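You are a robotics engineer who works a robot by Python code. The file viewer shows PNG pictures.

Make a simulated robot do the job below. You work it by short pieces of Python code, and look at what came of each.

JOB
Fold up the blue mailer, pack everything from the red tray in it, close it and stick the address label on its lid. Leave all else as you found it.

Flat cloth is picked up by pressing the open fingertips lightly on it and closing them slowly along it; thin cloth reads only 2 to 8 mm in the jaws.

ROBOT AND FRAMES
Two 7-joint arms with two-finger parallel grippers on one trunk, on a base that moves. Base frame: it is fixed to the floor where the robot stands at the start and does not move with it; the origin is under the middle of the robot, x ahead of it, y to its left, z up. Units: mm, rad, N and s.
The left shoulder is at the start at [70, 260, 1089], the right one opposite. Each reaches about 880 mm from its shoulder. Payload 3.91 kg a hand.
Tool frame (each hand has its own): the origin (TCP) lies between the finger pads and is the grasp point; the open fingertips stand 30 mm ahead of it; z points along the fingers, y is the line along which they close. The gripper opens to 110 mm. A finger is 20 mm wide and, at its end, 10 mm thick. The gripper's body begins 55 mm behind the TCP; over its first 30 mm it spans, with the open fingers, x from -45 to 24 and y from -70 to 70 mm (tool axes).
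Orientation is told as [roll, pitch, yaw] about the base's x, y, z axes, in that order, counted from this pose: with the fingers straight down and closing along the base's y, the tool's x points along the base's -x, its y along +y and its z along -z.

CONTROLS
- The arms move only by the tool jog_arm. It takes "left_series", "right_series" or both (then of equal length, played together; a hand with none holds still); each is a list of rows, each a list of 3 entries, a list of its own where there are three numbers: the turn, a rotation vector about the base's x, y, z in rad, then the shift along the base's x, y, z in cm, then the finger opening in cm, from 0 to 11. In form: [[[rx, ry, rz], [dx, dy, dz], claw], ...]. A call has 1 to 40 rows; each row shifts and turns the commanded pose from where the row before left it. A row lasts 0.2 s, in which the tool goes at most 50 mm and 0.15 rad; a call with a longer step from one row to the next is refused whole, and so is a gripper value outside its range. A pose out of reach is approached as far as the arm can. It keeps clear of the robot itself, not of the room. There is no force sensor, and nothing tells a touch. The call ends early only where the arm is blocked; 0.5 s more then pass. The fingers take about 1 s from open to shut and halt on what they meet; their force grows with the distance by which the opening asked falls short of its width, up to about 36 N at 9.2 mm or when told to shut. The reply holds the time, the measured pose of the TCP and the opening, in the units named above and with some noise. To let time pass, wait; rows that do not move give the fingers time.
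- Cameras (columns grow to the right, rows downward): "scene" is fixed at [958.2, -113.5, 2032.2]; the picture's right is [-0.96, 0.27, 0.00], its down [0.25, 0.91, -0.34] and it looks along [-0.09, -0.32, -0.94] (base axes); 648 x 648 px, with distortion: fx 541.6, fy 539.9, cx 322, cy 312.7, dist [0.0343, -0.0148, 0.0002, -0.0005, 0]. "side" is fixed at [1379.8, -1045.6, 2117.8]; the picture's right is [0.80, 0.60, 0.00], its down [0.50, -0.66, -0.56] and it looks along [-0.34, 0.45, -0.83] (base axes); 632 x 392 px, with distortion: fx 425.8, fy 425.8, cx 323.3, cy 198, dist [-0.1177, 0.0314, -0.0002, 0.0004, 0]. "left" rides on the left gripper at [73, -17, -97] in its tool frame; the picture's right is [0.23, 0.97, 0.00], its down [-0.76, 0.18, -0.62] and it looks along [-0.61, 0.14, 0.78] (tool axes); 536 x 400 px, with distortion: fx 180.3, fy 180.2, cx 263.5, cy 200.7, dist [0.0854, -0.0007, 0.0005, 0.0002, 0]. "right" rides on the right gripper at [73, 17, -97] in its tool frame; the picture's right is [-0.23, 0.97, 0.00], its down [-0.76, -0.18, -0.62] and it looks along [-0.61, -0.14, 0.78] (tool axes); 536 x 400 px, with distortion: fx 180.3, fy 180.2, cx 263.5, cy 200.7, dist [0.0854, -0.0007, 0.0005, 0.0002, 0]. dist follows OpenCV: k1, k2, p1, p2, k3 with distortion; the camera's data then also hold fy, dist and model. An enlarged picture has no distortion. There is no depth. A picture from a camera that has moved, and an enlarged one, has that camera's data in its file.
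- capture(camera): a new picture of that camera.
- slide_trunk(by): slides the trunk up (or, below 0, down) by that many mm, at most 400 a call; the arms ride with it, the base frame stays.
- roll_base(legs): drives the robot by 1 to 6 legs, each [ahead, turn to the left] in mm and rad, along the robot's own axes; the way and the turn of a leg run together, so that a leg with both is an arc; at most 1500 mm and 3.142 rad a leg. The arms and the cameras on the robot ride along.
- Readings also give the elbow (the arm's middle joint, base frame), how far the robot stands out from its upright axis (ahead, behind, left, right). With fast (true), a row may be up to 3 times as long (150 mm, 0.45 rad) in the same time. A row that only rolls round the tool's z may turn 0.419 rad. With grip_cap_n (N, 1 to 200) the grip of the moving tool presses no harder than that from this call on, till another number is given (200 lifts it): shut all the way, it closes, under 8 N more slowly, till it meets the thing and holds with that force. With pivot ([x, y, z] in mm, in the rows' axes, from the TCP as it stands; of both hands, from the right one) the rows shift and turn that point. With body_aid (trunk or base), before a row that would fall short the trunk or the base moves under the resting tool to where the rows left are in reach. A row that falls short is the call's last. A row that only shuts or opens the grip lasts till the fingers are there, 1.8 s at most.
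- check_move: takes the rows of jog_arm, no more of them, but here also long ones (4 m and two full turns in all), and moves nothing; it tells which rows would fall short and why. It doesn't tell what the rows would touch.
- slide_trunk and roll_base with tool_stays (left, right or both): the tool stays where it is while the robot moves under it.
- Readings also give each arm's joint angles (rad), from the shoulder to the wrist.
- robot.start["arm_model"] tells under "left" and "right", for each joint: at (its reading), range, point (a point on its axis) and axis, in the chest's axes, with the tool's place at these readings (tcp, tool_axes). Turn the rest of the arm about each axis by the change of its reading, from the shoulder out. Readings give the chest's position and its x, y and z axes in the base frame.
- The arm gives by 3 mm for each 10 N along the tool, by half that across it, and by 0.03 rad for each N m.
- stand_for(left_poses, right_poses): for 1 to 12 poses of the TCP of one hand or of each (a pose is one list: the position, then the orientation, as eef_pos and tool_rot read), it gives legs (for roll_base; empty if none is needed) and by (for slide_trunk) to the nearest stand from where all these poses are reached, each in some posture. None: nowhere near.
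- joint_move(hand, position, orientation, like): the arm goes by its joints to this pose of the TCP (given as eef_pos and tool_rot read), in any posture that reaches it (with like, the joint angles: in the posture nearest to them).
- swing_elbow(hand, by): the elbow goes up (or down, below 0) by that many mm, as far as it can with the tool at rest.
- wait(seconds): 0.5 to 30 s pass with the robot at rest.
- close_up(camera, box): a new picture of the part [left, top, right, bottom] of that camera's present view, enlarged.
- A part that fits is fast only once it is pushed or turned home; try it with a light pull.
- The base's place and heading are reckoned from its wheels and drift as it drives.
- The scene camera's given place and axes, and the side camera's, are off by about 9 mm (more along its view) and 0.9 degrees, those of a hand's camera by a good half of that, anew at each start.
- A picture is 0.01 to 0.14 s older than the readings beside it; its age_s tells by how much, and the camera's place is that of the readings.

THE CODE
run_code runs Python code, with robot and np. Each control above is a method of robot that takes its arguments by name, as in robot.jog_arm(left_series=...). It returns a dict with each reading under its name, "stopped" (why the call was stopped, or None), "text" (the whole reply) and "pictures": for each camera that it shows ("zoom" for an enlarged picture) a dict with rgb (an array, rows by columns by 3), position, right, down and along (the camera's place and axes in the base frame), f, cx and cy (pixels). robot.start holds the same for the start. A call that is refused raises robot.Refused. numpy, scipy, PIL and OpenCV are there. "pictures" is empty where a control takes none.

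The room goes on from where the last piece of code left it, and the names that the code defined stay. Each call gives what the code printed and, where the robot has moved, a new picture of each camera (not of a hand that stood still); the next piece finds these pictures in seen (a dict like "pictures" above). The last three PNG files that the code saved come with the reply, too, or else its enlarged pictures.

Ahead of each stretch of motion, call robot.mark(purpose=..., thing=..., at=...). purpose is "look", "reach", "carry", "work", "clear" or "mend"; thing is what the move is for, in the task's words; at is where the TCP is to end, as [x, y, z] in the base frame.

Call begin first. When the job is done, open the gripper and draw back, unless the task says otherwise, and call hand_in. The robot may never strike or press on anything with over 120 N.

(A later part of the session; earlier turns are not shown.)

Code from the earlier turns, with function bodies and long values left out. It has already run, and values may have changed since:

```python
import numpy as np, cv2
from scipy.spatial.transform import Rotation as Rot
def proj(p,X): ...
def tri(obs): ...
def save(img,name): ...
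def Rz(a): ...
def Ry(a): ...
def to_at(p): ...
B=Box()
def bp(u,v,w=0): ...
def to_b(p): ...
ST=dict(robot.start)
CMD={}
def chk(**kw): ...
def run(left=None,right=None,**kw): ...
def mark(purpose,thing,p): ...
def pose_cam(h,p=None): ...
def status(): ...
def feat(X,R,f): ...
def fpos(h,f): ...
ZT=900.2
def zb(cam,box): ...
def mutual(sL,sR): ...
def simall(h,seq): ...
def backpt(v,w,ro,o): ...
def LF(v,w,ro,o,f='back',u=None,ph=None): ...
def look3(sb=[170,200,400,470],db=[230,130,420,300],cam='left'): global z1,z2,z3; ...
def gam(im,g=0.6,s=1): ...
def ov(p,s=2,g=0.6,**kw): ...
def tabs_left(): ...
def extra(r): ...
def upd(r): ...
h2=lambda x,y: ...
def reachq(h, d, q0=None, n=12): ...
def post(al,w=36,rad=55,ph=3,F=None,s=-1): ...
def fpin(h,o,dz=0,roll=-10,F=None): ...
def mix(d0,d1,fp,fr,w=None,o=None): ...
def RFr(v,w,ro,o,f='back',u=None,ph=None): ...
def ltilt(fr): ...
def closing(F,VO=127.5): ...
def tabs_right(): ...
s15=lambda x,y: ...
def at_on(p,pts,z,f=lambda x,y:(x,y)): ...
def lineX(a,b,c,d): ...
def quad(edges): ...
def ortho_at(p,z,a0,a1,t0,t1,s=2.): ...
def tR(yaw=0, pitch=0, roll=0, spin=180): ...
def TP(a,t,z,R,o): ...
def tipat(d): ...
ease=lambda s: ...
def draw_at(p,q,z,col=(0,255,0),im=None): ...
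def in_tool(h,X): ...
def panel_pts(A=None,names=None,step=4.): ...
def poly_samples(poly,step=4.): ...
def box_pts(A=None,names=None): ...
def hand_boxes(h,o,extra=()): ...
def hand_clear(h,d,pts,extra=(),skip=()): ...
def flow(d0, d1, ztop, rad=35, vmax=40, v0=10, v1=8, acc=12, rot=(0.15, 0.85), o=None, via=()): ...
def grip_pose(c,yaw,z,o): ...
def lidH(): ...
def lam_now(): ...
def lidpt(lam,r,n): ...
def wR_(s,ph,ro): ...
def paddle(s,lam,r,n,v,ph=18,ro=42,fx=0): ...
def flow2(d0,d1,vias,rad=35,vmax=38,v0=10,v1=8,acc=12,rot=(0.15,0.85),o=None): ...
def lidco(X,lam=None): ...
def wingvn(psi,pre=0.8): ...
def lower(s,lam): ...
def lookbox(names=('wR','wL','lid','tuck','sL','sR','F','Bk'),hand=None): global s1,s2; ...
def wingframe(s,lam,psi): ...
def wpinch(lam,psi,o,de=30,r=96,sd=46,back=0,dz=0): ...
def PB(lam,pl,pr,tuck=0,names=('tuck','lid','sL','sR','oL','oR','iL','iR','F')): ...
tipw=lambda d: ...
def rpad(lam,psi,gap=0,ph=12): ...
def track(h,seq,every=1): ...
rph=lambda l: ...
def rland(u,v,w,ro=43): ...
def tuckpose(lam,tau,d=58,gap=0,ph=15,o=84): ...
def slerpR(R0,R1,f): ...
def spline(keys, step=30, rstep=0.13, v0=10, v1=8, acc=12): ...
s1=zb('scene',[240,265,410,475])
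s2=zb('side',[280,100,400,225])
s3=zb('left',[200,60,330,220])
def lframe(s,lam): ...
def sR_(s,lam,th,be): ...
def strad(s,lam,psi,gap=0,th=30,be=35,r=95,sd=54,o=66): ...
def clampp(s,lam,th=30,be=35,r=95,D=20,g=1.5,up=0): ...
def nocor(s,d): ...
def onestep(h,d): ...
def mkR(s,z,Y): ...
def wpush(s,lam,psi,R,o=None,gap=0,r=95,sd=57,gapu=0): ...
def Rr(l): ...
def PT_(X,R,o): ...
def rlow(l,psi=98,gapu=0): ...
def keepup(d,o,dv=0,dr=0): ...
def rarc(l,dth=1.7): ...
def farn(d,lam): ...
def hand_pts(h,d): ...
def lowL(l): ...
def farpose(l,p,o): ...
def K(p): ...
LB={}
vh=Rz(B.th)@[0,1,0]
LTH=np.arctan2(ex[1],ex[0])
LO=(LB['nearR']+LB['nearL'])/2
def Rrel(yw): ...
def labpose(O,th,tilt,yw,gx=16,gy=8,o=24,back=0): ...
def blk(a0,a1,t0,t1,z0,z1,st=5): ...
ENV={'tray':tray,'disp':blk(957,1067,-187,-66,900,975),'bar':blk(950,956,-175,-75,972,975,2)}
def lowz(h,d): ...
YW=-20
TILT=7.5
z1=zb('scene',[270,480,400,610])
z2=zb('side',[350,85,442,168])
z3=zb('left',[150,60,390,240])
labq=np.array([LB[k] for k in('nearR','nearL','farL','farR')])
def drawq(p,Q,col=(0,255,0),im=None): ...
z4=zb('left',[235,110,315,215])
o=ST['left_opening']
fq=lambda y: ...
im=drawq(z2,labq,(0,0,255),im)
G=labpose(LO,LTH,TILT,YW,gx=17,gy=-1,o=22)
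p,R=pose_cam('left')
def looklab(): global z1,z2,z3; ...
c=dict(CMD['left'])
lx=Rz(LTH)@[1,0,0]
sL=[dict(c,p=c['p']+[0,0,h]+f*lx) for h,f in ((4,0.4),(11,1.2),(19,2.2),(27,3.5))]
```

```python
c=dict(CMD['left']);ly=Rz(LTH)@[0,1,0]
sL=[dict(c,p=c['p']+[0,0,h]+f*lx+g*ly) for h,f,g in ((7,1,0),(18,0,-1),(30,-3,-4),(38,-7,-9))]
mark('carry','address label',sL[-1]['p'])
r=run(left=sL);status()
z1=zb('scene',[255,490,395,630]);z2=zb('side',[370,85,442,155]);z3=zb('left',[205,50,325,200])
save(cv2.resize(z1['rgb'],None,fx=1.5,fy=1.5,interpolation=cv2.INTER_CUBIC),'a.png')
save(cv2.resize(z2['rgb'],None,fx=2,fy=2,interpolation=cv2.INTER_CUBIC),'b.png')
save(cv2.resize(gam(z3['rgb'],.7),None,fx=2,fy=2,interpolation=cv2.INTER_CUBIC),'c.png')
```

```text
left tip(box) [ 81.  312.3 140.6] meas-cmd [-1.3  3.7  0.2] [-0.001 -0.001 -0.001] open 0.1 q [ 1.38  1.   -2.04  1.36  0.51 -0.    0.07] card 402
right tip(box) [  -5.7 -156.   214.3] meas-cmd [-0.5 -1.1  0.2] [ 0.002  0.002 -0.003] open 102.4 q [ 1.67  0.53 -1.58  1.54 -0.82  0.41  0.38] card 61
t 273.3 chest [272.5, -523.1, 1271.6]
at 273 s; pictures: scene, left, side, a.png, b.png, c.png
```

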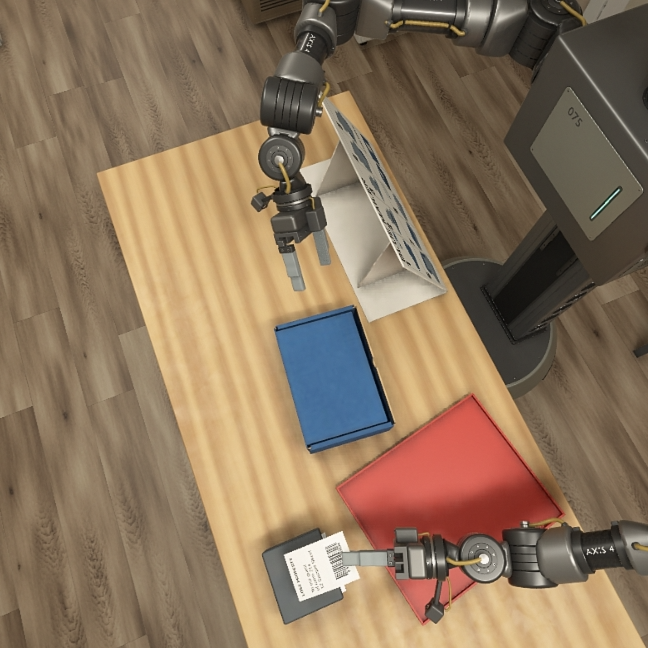

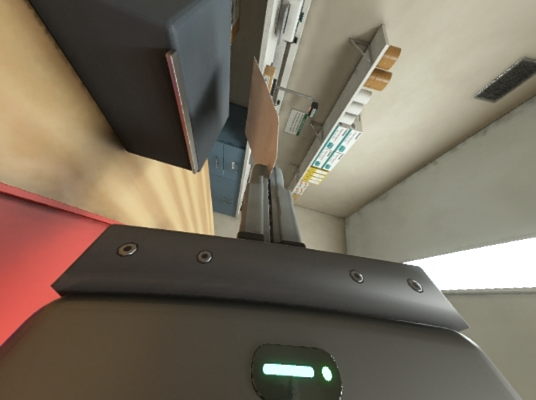

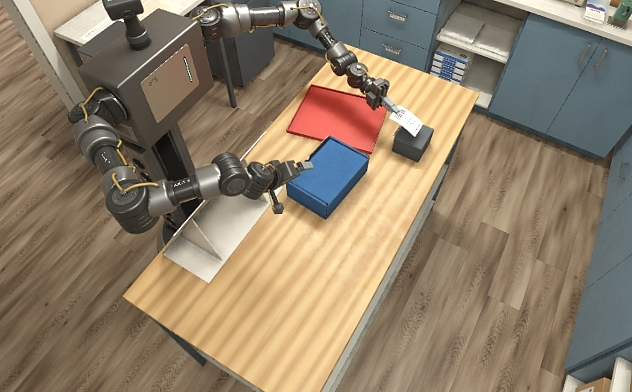

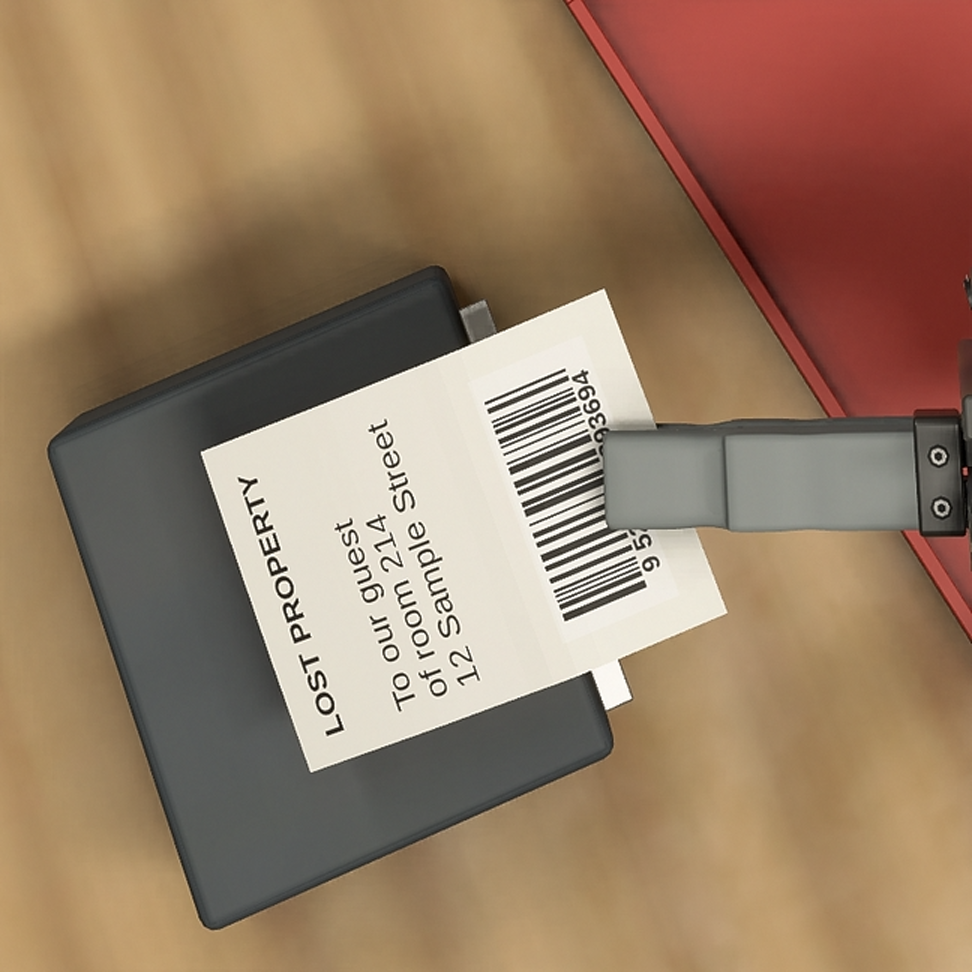

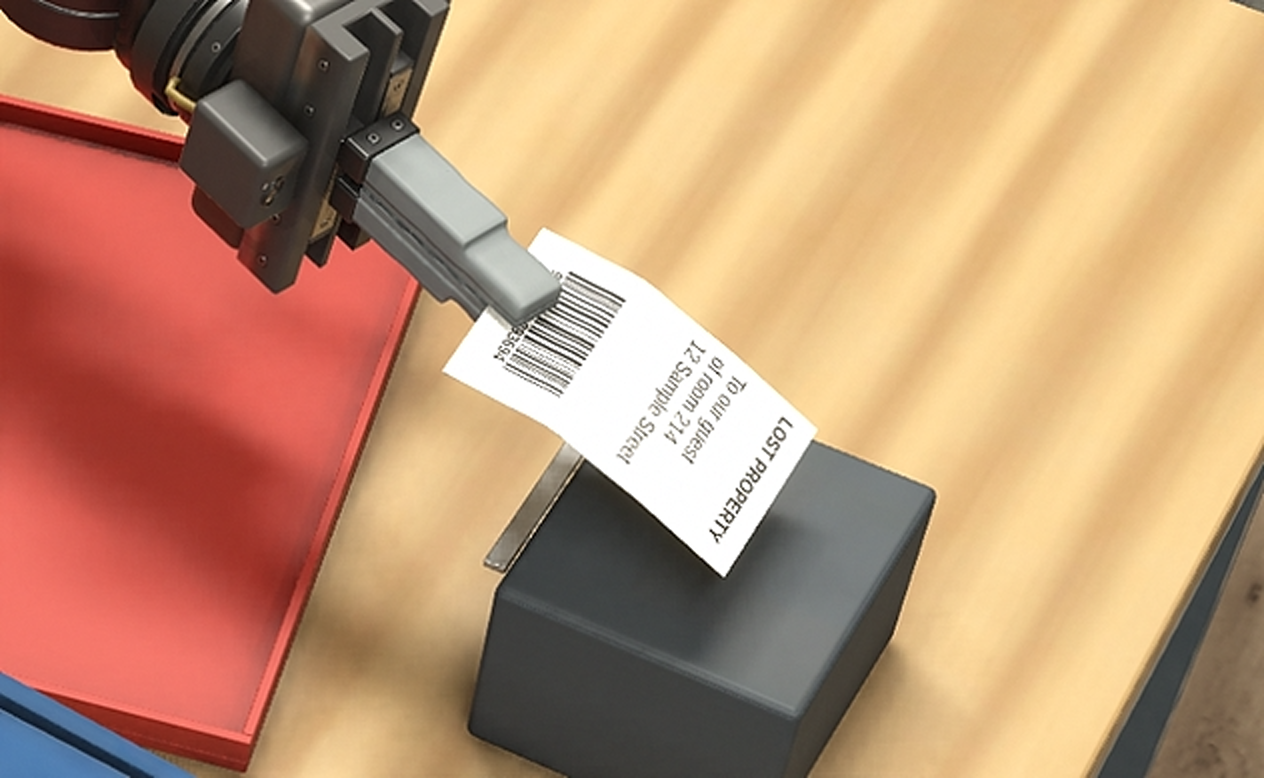

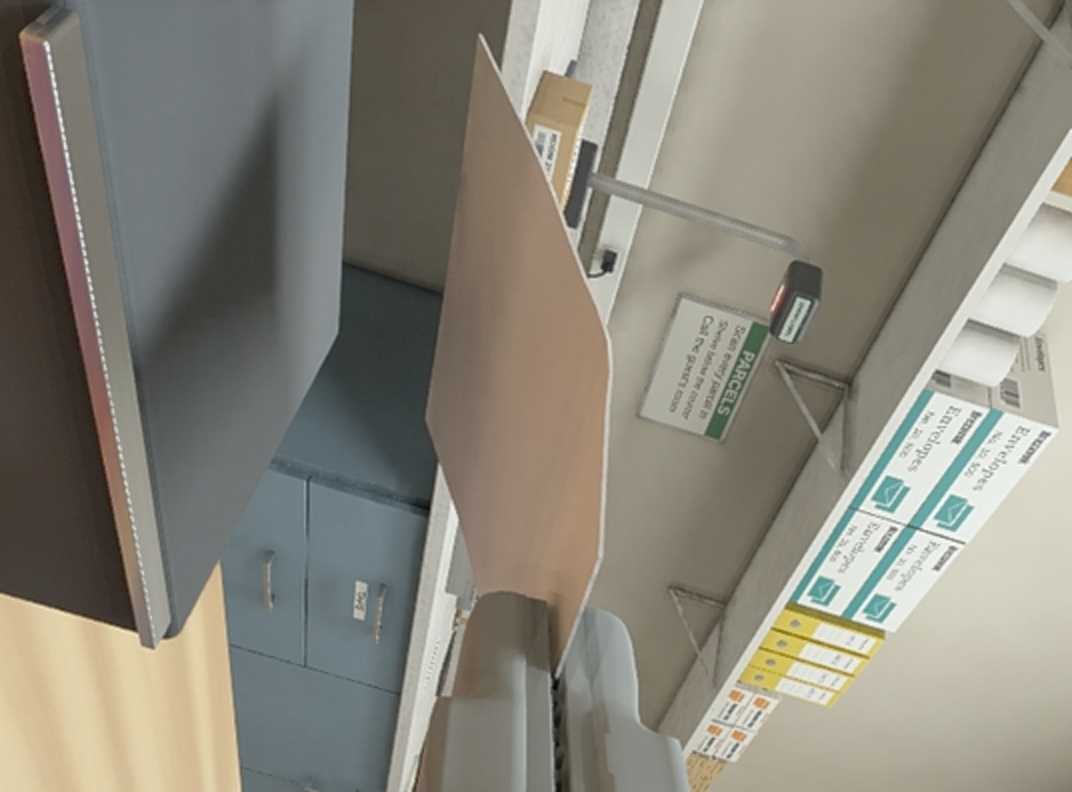

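```python
P_={'nearR':[(z1,s15(605,290)),(z2,h2(443,370))],'nearL':[(z1,s15(726,613)),(z2,h2(543,228)),(z3,h2(600,556))],
'farR':[(z1,s15(201,452)),(z2,h2(724,577)),(z3,h2(427,420))],'farL':[(z1,s15(311,772)),(z2,h2(818,430)),(z3,h2(480,35))],'kinkL':[(z2,h2(641,277)),(z3,h2(609,345))]}
LH={}
tip=fpos('left',(0,0,30))
for k,o in P_.items():
    X,e=tri(o);LH[k]=X;print(k,(Rz(LTH).T@(X-tip)).round(1),e,(Rz(LTH).T@(tri(o[:2])[0]-tip)).round(1))
LT_={k:in_tool('left',X)[0] for k,X in LH.items()}
# right hand: fingertip press on the lid
def rpress(u,v,w,ph=15,ro=38,sp=0,o=0):
    R=wR_(-1,ph,ro)@Rz(np.radians(sp));f=min([np.array([x,y,30.]) for x in(-8,8) for y in(-9,9)],key=lambda f:(R@f)[2])
    return dict(p=feat(bp(u,v,w),R,f),R=R,o=float(o),f=f)
print(Rot.from_matrix(wR_(-1,5,45).T@CMD['right']['R']).as_rotvec(degrees=True).round(1))
for ph,ro in ((0,30),(0,40),(8,30),(8,40),(15,25),(15,35),(15,45),(22,30),(22,40)):
    out=[]
    for u in (48,0,-42):
        d=rpress(u,-19,86,ph,ro,0);cc,e,q=onestep('right',d);out.append((cc[-1],e,round(q[3],2),round(q[4],2)))
    print(ph,ro,out)
```

```text
nearR [-16.5 -38.3   3.6] [0.2, 0.2] [-16.5 -38.3   3.6]
nearL [-16.8  38.    2. ] [0.7, 0.9, 0.6] [-16.7  37.1   3.8]
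farR [ 89.2 -37.6 -35.5] [0.4, 0.4, 0.3] [ 89.2 -38.  -34.6]
farL [ 88.8  38.2 -35.6] [0.3, 0.4, 0.3] [ 88.9  37.9 -34.7]
kinkL [18.1 39.6 -3. ] [0.3, 0.3] [18.1 39.6 -3. ]
[ 0.7 -5.5 39.7]
0 30 [(62, 0, np.float64(0.61), np.float64(-0.72)), (73, 0, np.float64(1.0), np.float64(-0.76)), (70, 0, np.float64(1.24), np.float64(-0.78))]
0 40 [(50, 0, np.float64(0.92), np.float64(-0.62)), (49, 0, np.float64(1.21), np.float64(-0.64)), (43, 0, np.float64(1.41), np.float64(-0.66))]
8 30 [(71, 0, np.float64(0.87), np.float64(-0.71)), (72, 0, np.float64(1.17), np.float64(-0.74)), (47, 0, np.float64(1.37), np.float64(-0.76))]
8 40 [(51, 0, np.float64(0.99), np.float64(-0.58)), (49, 0, np.float64(1.26), np.float64(-0.6)), (41, 0, np.float64(1.45), np.float64(-0.62))]
15 25 [(77, 0, np.float64(0.97), np.float64(-0.75)), (64, 0, np.float64(1.23), np.float64(-0.79)), (25, 0, np.float64(1.42), np.float64(-0.82))]
15 35 [(61, 0, np.float64(1.09), np.float64(-0.61)), (56, 0, np.float64(1.33), np.float64(-0.64)), (23, 0, np.float64(1.51), np.float64(-0.67))]
15 45 [(35, 0, np.float64(1.14), np.float64(-0.47)), (29, 0, np.float64(1.38), np.float64(-0.49)), (19, 0, np.float64(1.56), np.float64(-0.51))]
22 30 [(65, 0, np.float64(1.17), np.float64(-0.65)), (40, 0, np.float64(1.39), np.float64(-0.69)), (0, 0, np.float64(1.55), np.float64(-0.74))]
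22 40 [(43, 0, np.float64(1.23), np.float64(-0.5)), (34, 0, np.float64(1.45), np.float64(-0.53)), (2, 0, np.float64(1.61), np.float64(-0.56))]
at 273 s; pictures: none, as the robot has not moved
```

```python
VL=-19;UF=64
def lpl(u,w,tilt=8.5,o=0,back=0):
    R=Rz(B.th)@Ry(np.radians(tilt))@Rrel(YW)
    return dict(p=bp(u,VL,w)-R[:,2]*(30+back)+np.array([0.3,-2.6,-1.0]),R=R,o=float(o))
c=dict(CMD['left']);Pa=lpl(-24.5,134)
keys=[c,PT_(bp(55,255,158),slerpR(c['R'],Pa['R'],0.2),0),PT_(bp(-8,90,166),slerpR(c['R'],Pa['R'],0.7),0),PT_(tipw(Pa)+6*vh+[0,0,14],Pa['R'],0),Pa]
sL=spline(keys,step=34,v0=10,v1=6,acc=9)
def labpts(d): return np.array([d['p']+d['R']@LT_[k] for k in('farL','farR')])
print(len(sL),[hand_clear('left',d,ENV)[0] for d in sL],[round(labpts(d)[:,2].min()-ZT) for d in sL])
print([to_b(x).round(1) for x in labpts(dict(Pa,p=Pa['p']-np.array([0.3,-2.6,-1.0])))])
PH,RO,SP=8,36,25
Rp=rpress(45,VL-48,128,PH,RO,SP);print(Rp['f'])
cR0=dict(CMD['right'])
sR=[cR0]*3+spline([cR0,PT_(0.5*(tipw(cR0)+tipw(Rp))+[0,0,8],slerpR(cR0['R'],Rp['R'],0.5),40),Rp],step=20,acc=8,v1=6)
print(len(sR),simall('right',sR+[rpress(u,VL,83,PH,RO,SP) for u in(45,20,0,-20,-42)]),mutual(sL,sR))
fin=[lpl(-29,110),lpl(-32,97)]
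print([hand_clear('left',d,ENV) for d in fin],[hand_clear('left',d,ENV,skip=['f-','F-']) for d in fin]);track('left',sL+fin,3);chk(left=sL+fin,right=sR)
```

```text
13 [61, 72, 85, 95, 67, 42, 31, 29, 28, 26, 23, 18, 17] [110, 117, 123, 125, 127, 128, 129, 129, 128, 123, 116, 105, 96]
[array([63.6, 19.3, 96.8]), array([ 64.1, -56.5,  96.8])]
[ 8.  9. 30.]
11 ([64, 64, 64, 70, 77, 86, 92, 90, 87, 83, 81, 50, 50, 49, 47, 33], 0, array([ 1.58,  0.12, -1.75,  1.45, -0.75, -0.02,  0.28])) [400, 382, 357, 322, 278, 235, 193, 153, 115, 84, 66, 57, 55]
[(13, 'F-', 'lid'), (0, 'F-', 'lid')] [(18, 'body', 'F'), (12, 'f+', 'lid')]
0 [ 1.4   1.01 -2.05  1.43  0.51 -0.05  0.04] elbow [ 475.   14. 1219.] wrist [ 729.  -67. 1073.] 0.0
3 [ 1.44  1.05 -2.06  1.75  0.5  -0.28 -0.09] elbow [ 466.   21. 1229.] wrist [ 685. -138. 1090.] 0.0
6 [ 1.4   0.97 -2.06  2.    0.6  -0.54 -0.27] elbow [ 486.    5. 1216.] wrist [ 640. -223. 1095.] 0.0
9 [ 1.3   0.78 -2.02  2.1   0.76 -0.76 -0.49] elbow [ 532.  -45. 1180.] wrist [ 613. -314. 1090.] 0.0
12 [ 1.19  0.65 -2.    2.06  0.89 -0.79 -0.63] elbow [ 550.  -85. 1143.] wrist [ 604. -357. 1064.] 0.0
14 [ 1.11  0.63 -2.02  2.    0.97 -0.72 -0.68] elbow [ 541.  -91. 1116.] wrist [ 597. -356. 1027.] 0.0
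left 15 rows; sim (np.float64(0.0), 91, array([ 1.11,  0.63, -2.02,  2.  ,  0.97, -0.72, -0.68])) | every row is in reach
right 11 rows; sim (np.float64(0.0), 64, array([ 1.67,  0.15, -1.78,  1.19, -0.77,  0.26,  0.12])) | every row is in reach
at 273 s; pictures: scene, side
```

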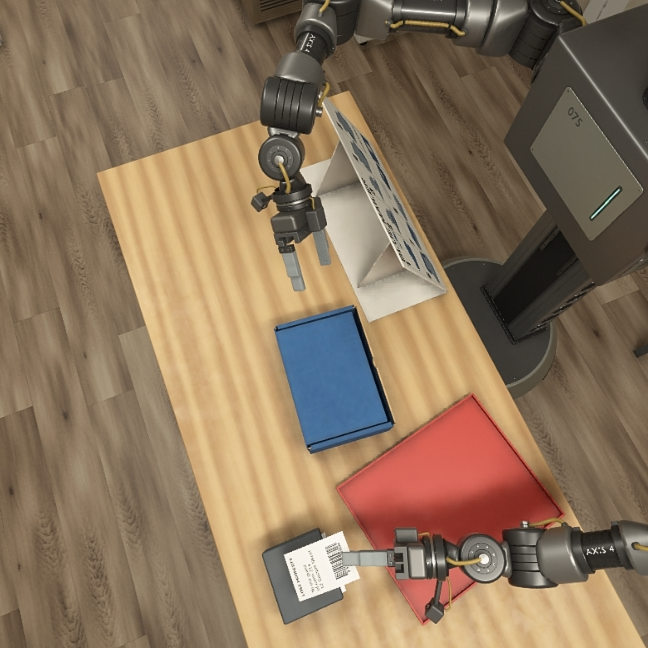

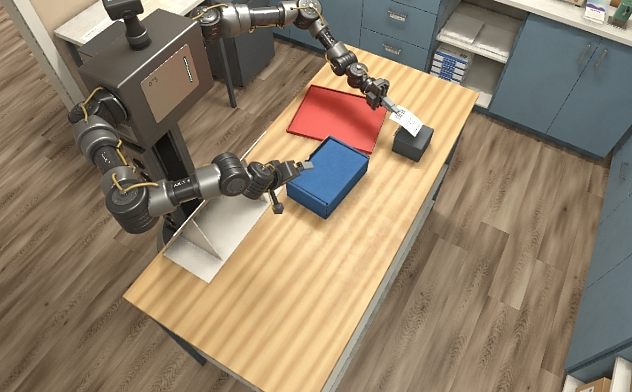

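```python
Pa=lpl(-24.5,137)
keys=[c,PT_(bp(55,255,158),slerpR(c['R'],Pa['R'],0.2),0),PT_(bp(-8,90,166),slerpR(c['R'],Pa['R'],0.7),0),PT_(tipw(Pa)+6*vh+[0,0,13],Pa['R'],0),Pa]
sL=spline(keys,step=32,v0=8,v1=5,acc=8)
mark('carry','address label',lpl(-32,97)['p'])
r=run(left=sL,right=sR);status()
tgt=np.array([bp(u,VL+v,85.5) for u,v in((-50,-38),(-50,38),(64,38),(64,-38))])
def lookl():
    global s1,s2,s3,s4
    s1=zb('scene',[255,300,415,460]);s2=zb('side',[280,125,385,215]);s3=zb('left',[170,40,340,200]);s4=zb('right',[170,60,370,220])
    save(cv2.resize(drawq(s1,tgt),None,fx=1.5,fy=1.5,interpolation=cv2.INTER_CUBIC),'a.png')
    save(cv2.resize(drawq(s2,tgt),None,fx=2,fy=2,interpolation=cv2.INTER_CUBIC),'b.png')
    h=min(s3['rgb'].shape[0],s4['rgb'].shape[0]);save(cv2.resize(np.hstack([gam(s3['rgb'],.8)[:h],gam(s4['rgb'],.8)[:h]]),None,fx=1.4,fy=1.4,interpolation=cv2.INTER_CUBIC),'c.png')
lookl()
```

```text
left tip(box) [-23.8 -17.7 136.5] meas-cmd [0.3 3.9 0.3] [-0.001 -0.005  0.001] open 0.1 q [ 1.2   0.66 -2.    2.07  0.89 -0.79 -0.64] card 92
right tip(box) [ 41.4 -59.1 135.7] meas-cmd [ 0.8 -1.4  1.5] [-0.    -0.002  0.002] open 0.2 q [ 1.66  0.16 -1.77  1.2  -0.78  0.26  0.11] card 81
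t 276.5 chest [272.6, -523.0, 1271.7]
at 277 s; pictures: scene, right, left, side, a.png, b.png, c.png
```

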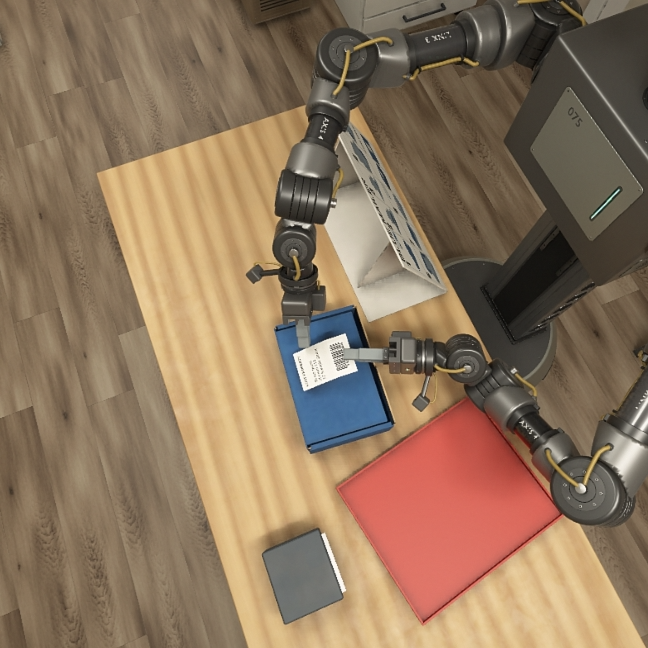

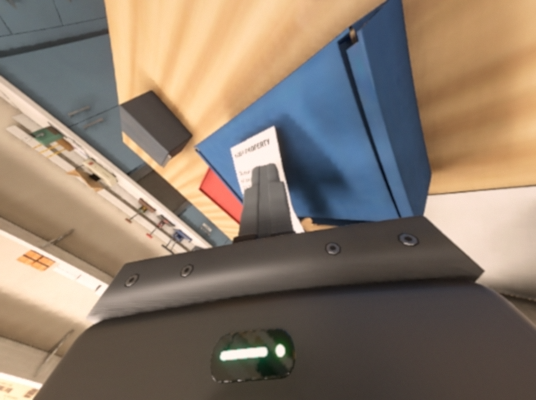

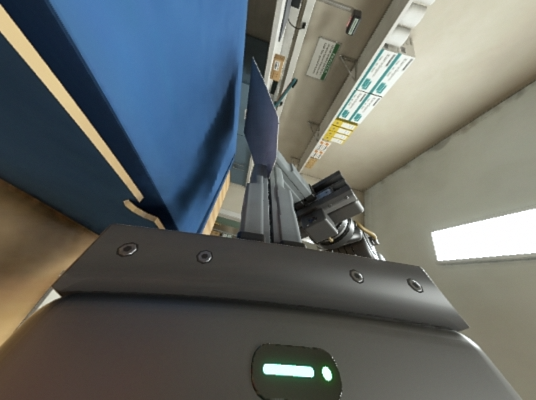

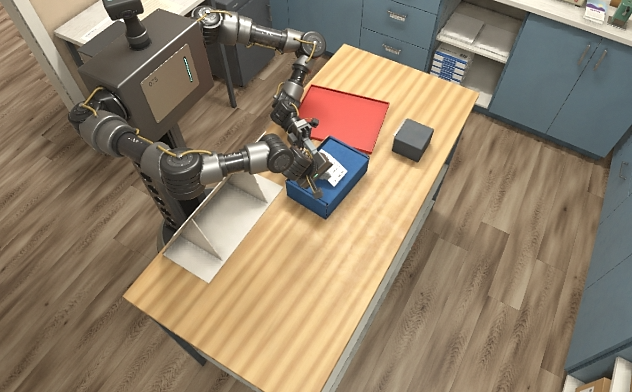

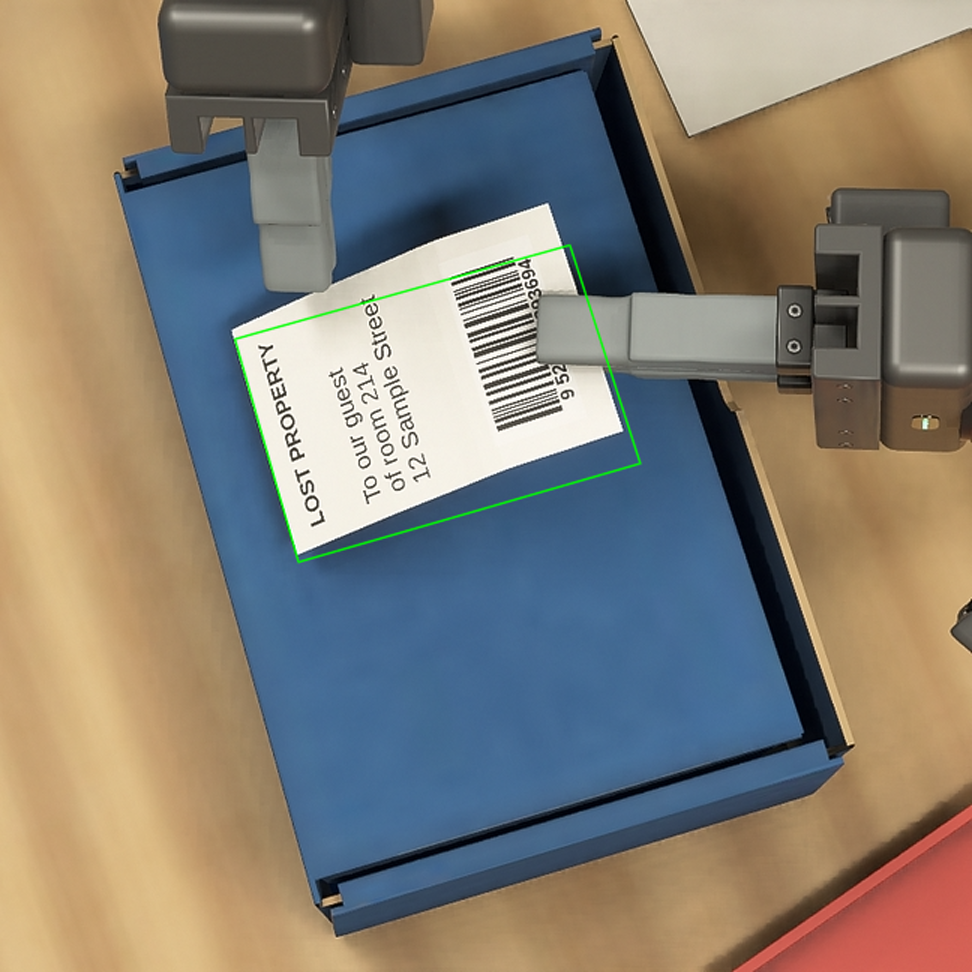

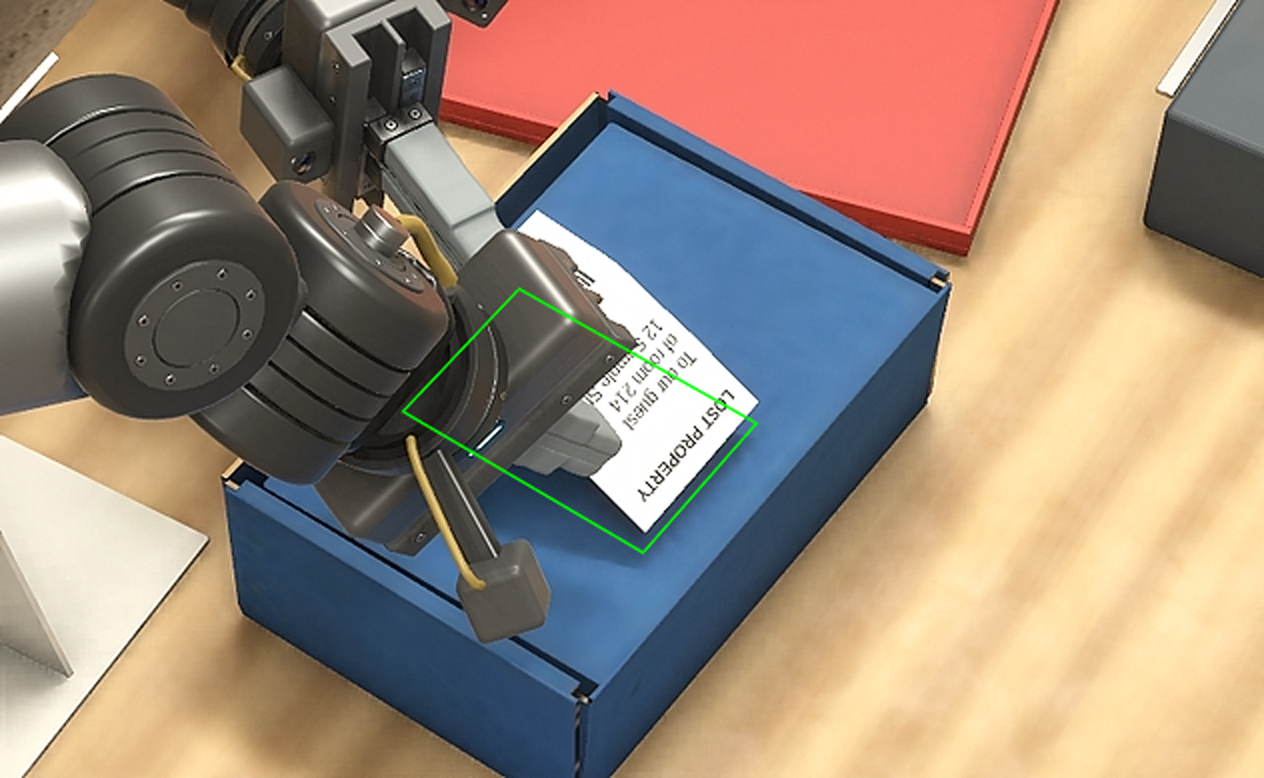

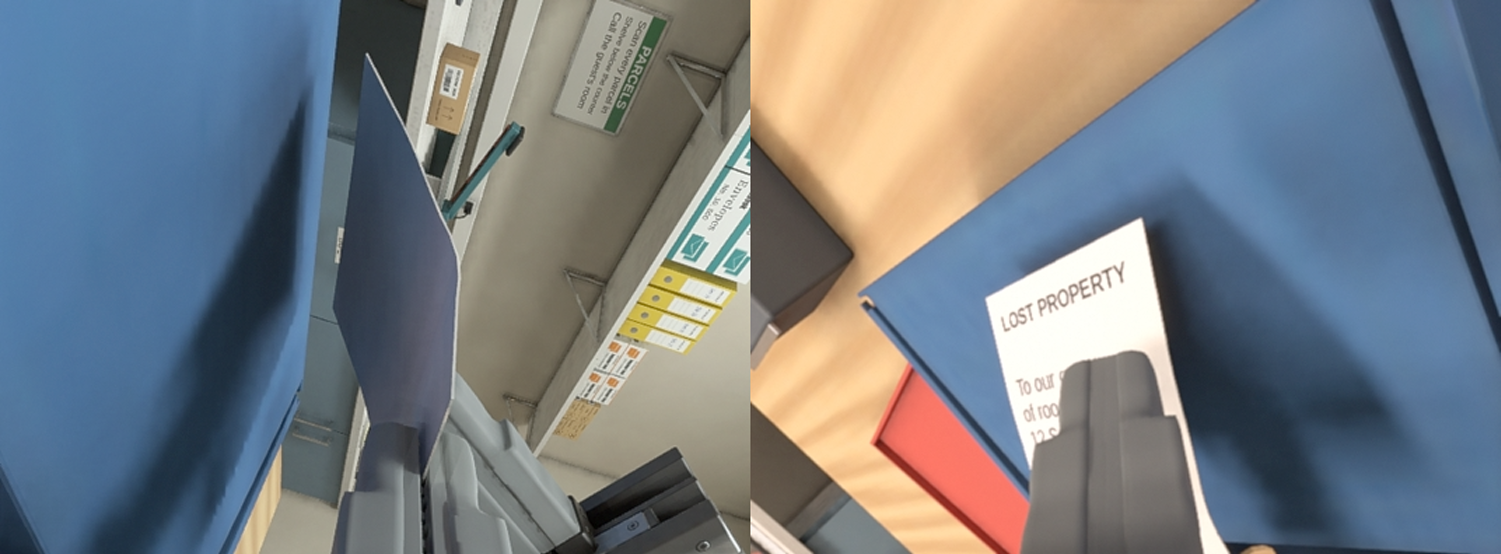

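```python
sL=[lpl(u,w) for u,w in ((-24.5,131),(-24.5,123),(-26.5,116),(-29.5,109),(-31.3,102.5),(-32,99),(-32.2,97.8))]
Rq=rpress(45,VL,91,PH,RO,SP);cR0=dict(CMD['right'])
sR=[rpress(45,VL+dv,w,PH,RO,SP) for dv,w in ((-47,127),(-42,124),(-33,119),(-22,112),(-11,104),(-3,96),(0,91))]
print(mutual(sL,sR))
r=run(left=sL,right=sR);status();lookl()
print('right corner',to_b(fpos('right',Rq['f'])).round(1))
```

```text
[55, 53, 51, 50, 50, 49, 49]
left tip(box) [-31.2 -19.2  97.4] meas-cmd [0.7 2.4 0.4] [-0.001 -0.007 -0.002] open 0.1 q [ 1.12  0.64 -2.02  2.01  0.98 -0.72 -0.69] card 98
right tip(box) [ 41.3 -10.4  98.1] meas-cmd [ 0.7 -0.7  0.8] [0.002 0.    0.002] open 0.2 q [ 1.6   0.02 -1.8   1.02 -0.74  0.26  0.08] card 52
t 278.3 chest [273.4, -523.5, 1270.1]
right corner [ 45.7 -19.7  91.8]
at 278 s; pictures: scene, right, left, side, a.png, b.png, c.png
```

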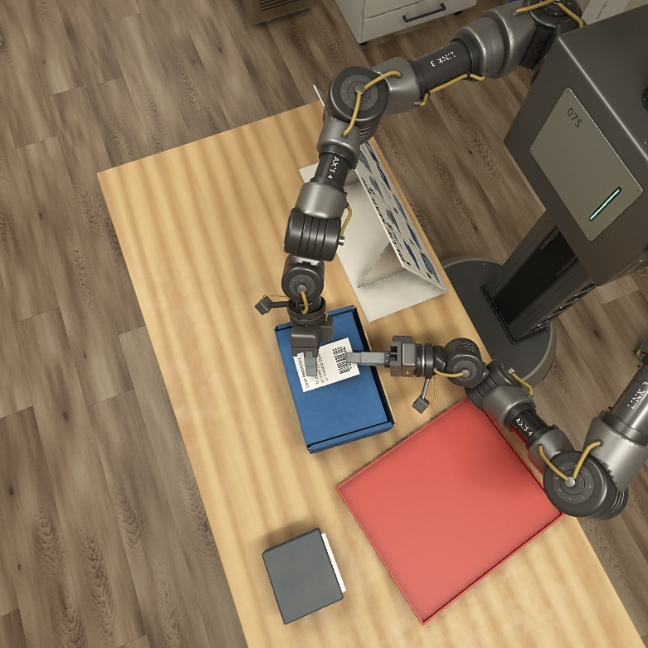

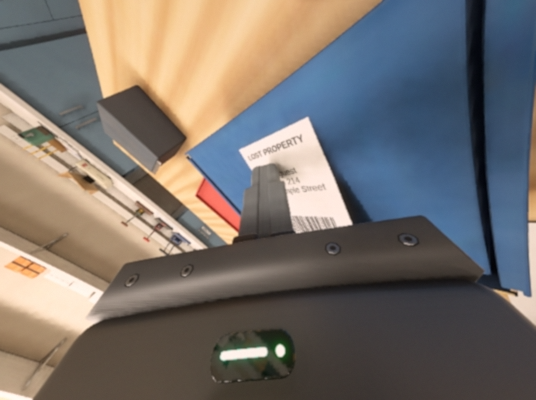

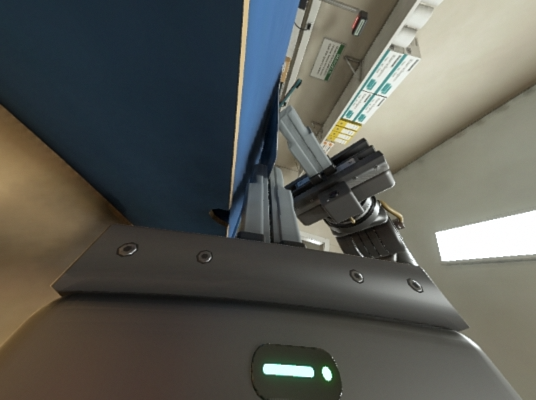

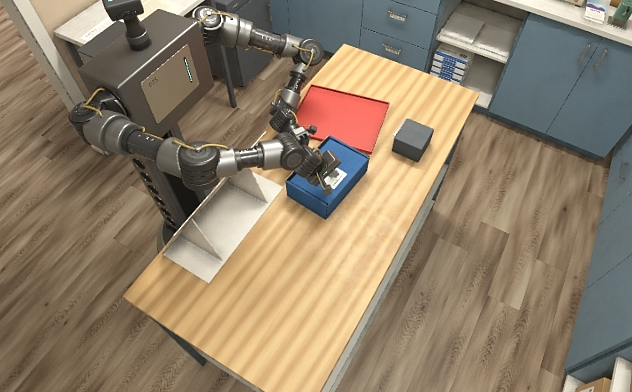

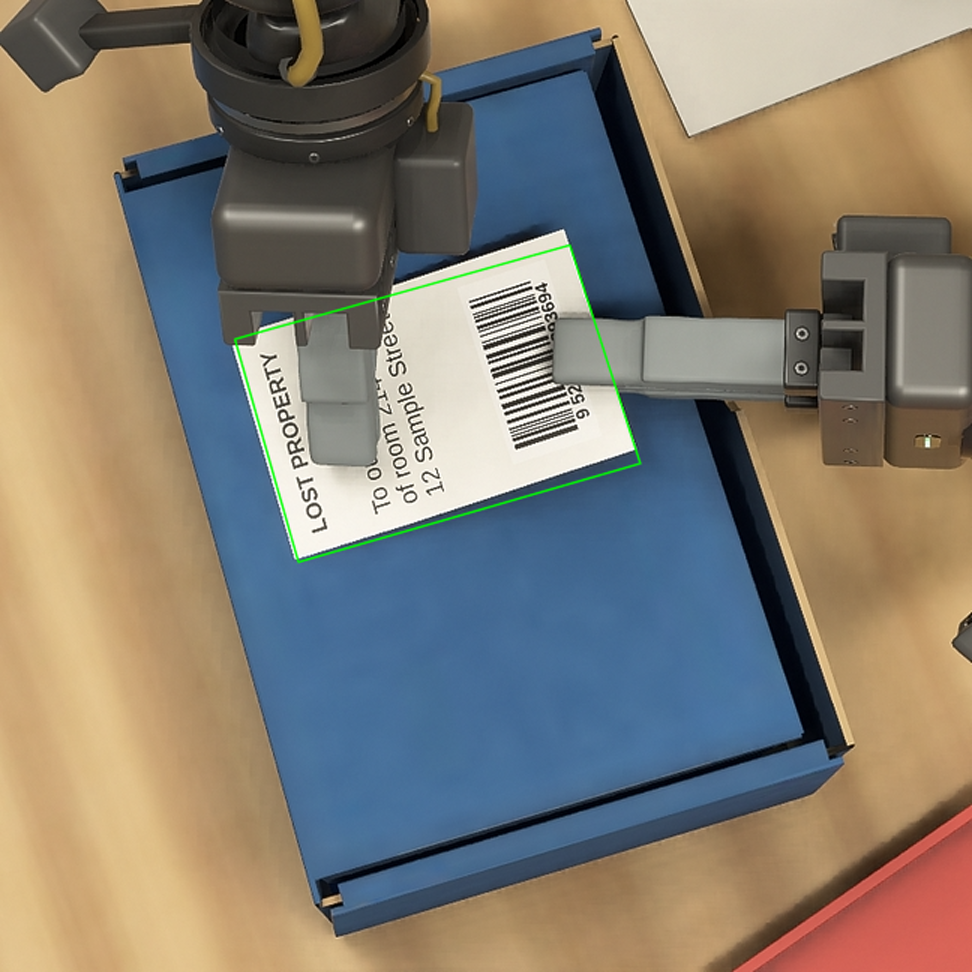

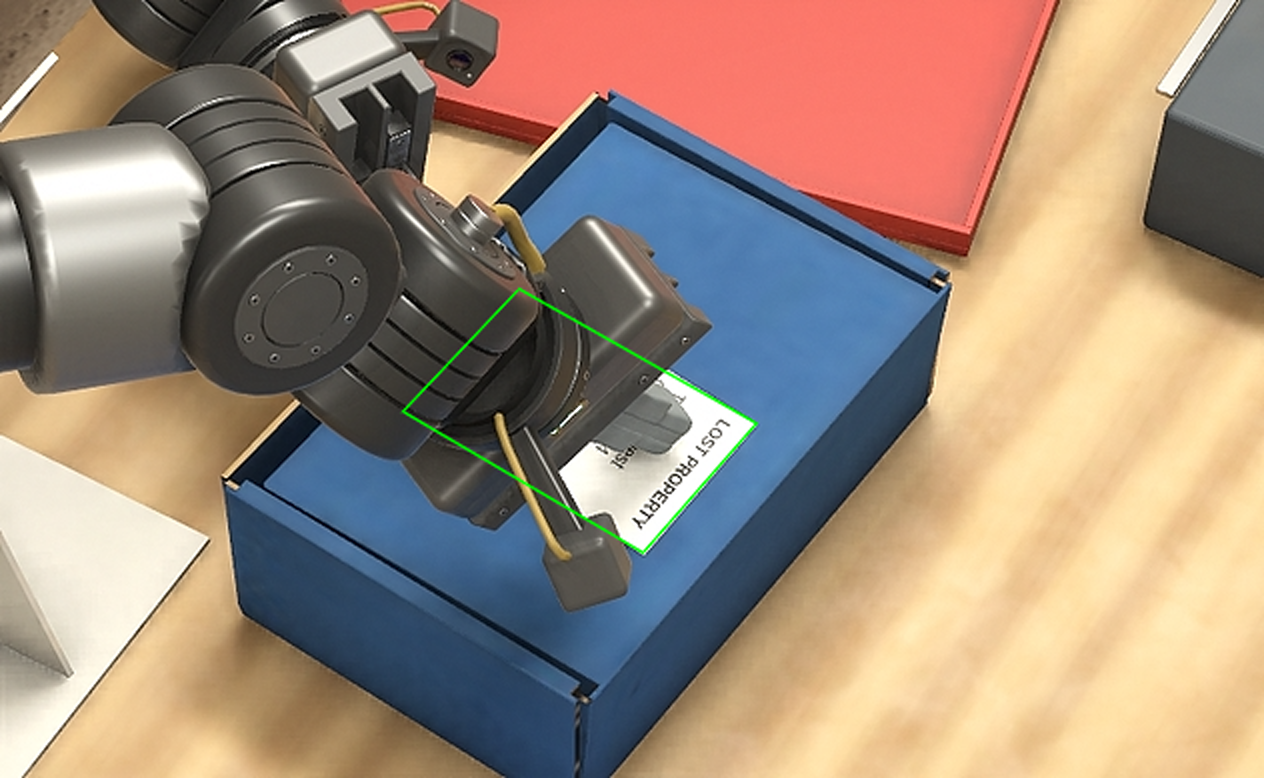

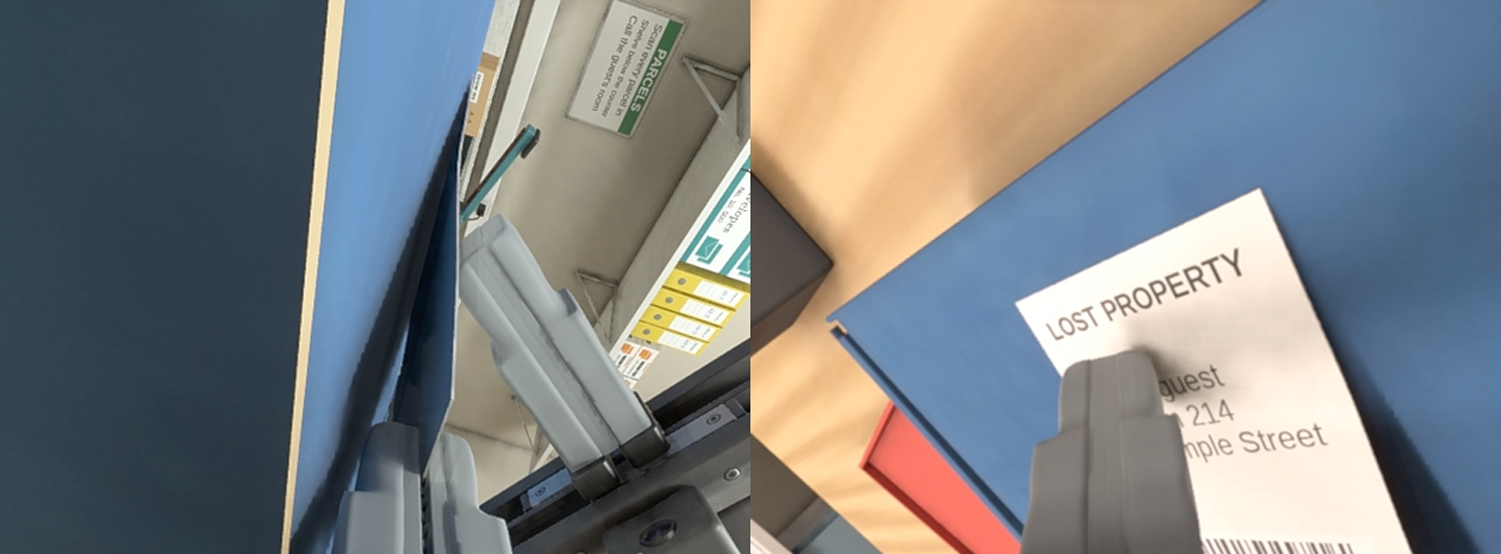

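```python
sR=[rpress(45,VL,w,PH,RO,SP) for w in (86.5,83,81)]
mark('work','address label',sR[-1]['p'])
r=run(right=sR+[sR[-1]]);status();print('right corner',to_b(fpos('right',Rq['f'])).round(1))
c=dict(CMD['left']);zl_t=c['R'][:,2]
op=dict(c,p=c['p']+[0,0,2.2],o=8.)
keys=[op,dict(op,p=op['p']-zl_t*24-[0,0,1]),dict(op,p=op['p']-zl_t*44+[0,0,5]+4*vh,o=8.),PT_(bp(-92,30,150),Rz(np.radians(-6))@op['R'],40),PT_(bp(-95,110,200),Rz(np.radians(-12))@op['R'],70)]
sL=[op,op]+spline(keys,step=30,v0=5,acc=7)
print(len(sL),[hand_clear('left',d,ENV)[0] for d in sL],mutual(sL,[]));track('left',sL,3);chk(left=sL)
```

```text
left tip(box) [-31.3 -19.4  97.7] meas-cmd [0.6 2.3 0.7] [-0.001 -0.007 -0.001] open 0.1 q [ 1.12  0.64 -2.02  2.01  0.97 -0.72 -0.68] card 99
right tip(box) [ 39.6 -11.2  91. ] meas-cmd [-1.1 -1.7  3.6] [ 0.004 -0.004  0.002] open 0.2 q [ 1.58  0.02 -1.8   1.02 -0.74  0.25  0.08] card 49
t 279.2 chest [272.3, -522.5, 1270.6]
right corner [ 44.  -20.5  84.7]
12 [-1, -1, 0, 1, 7, 20, 31, 43, 54, 62, 67, 70] [48, 48, 55, 63, 74, 83, 92, 109, 129, 147, 159, 166]
0 [ 1.12  0.63 -2.02  2.01  0.97 -0.73 -0.68] elbow [ 542.  -90. 1118.] wrist [ 597. -356. 1030.] 0.0
3 [ 1.09  0.66 -2.03  2.08  1.03 -0.73 -0.77] elbow [ 532.  -81. 1112.] wrist [ 577. -347. 1032.] 0.0
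6 [ 1.21  0.87 -2.1   2.27  0.91 -0.64 -0.7 ] elbow [ 499.  -18. 1163.] wrist [ 552. -287. 1075.] 0.0
9 [ 1.49  1.13 -2.19  2.27  0.57 -0.4  -0.38] elbow [ 439.   39. 1238.] wrist [ 566. -208. 1120.] 0.0
11 [ 1.57  1.2  -2.2   2.24  0.48 -0.29 -0.3 ] elbow [ 416.   52. 1252.] wrist [ 572. -180. 1131.] 0.0
left 12 rows; sim (np.float64(0.0), 96, array([ 1.57,  1.2 , -2.2 ,  2.24,  0.48, -0.29, -0.3 ])) | every row is in reach
at 279 s; pictures: scene, right, side
```

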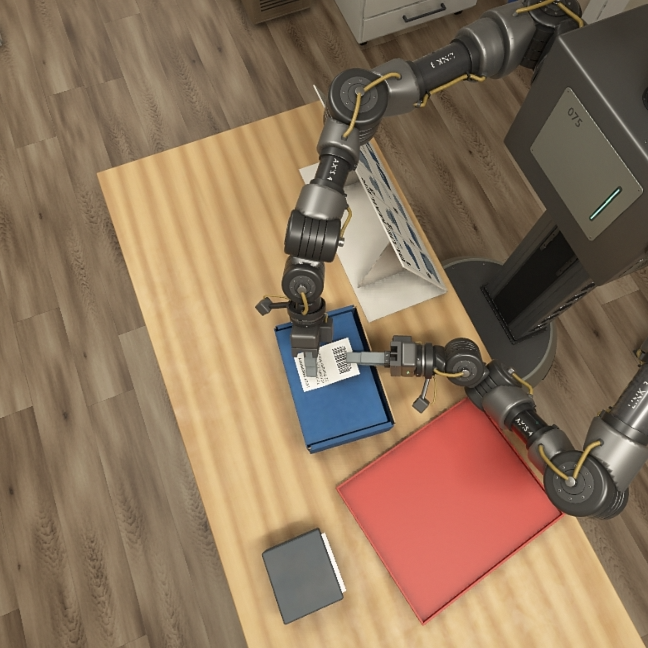

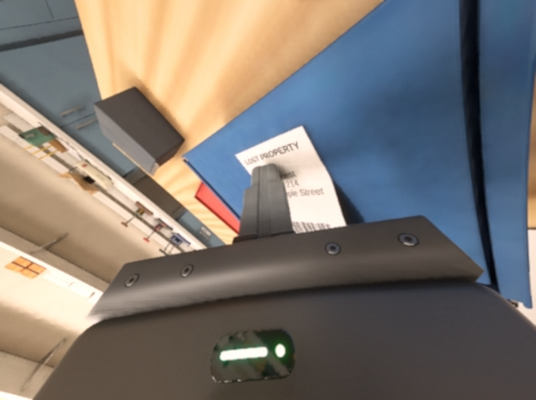

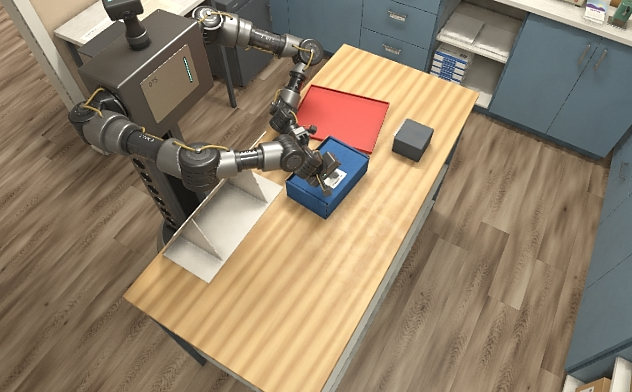

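```python
mark('clear','address label',sL[-1]['p'])
r=run(left=sL[:6]);status();lookl();restL=sL[6:]
```

```text
left tip(box) [-84.3  11.9 124.2] meas-cmd [-1.6  2.9  0.1] [ 0.001 -0.004  0.003] open 15.8 q [ 1.1   0.78 -2.05  2.22  1.04 -0.68 -0.83] card 117
right tip(box) [ 39.7 -11.1  90.8] meas-cmd [-1.  -1.6  3.5] [ 0.004 -0.005  0.001] open 0.2 q [ 1.58  0.02 -1.8   1.02 -0.73  0.25  0.08] card 49
t 281.7 chest [273.4, -522.6, 1272.5]
at 282 s; pictures: scene, left, side, a.png, b.png, c.png
```

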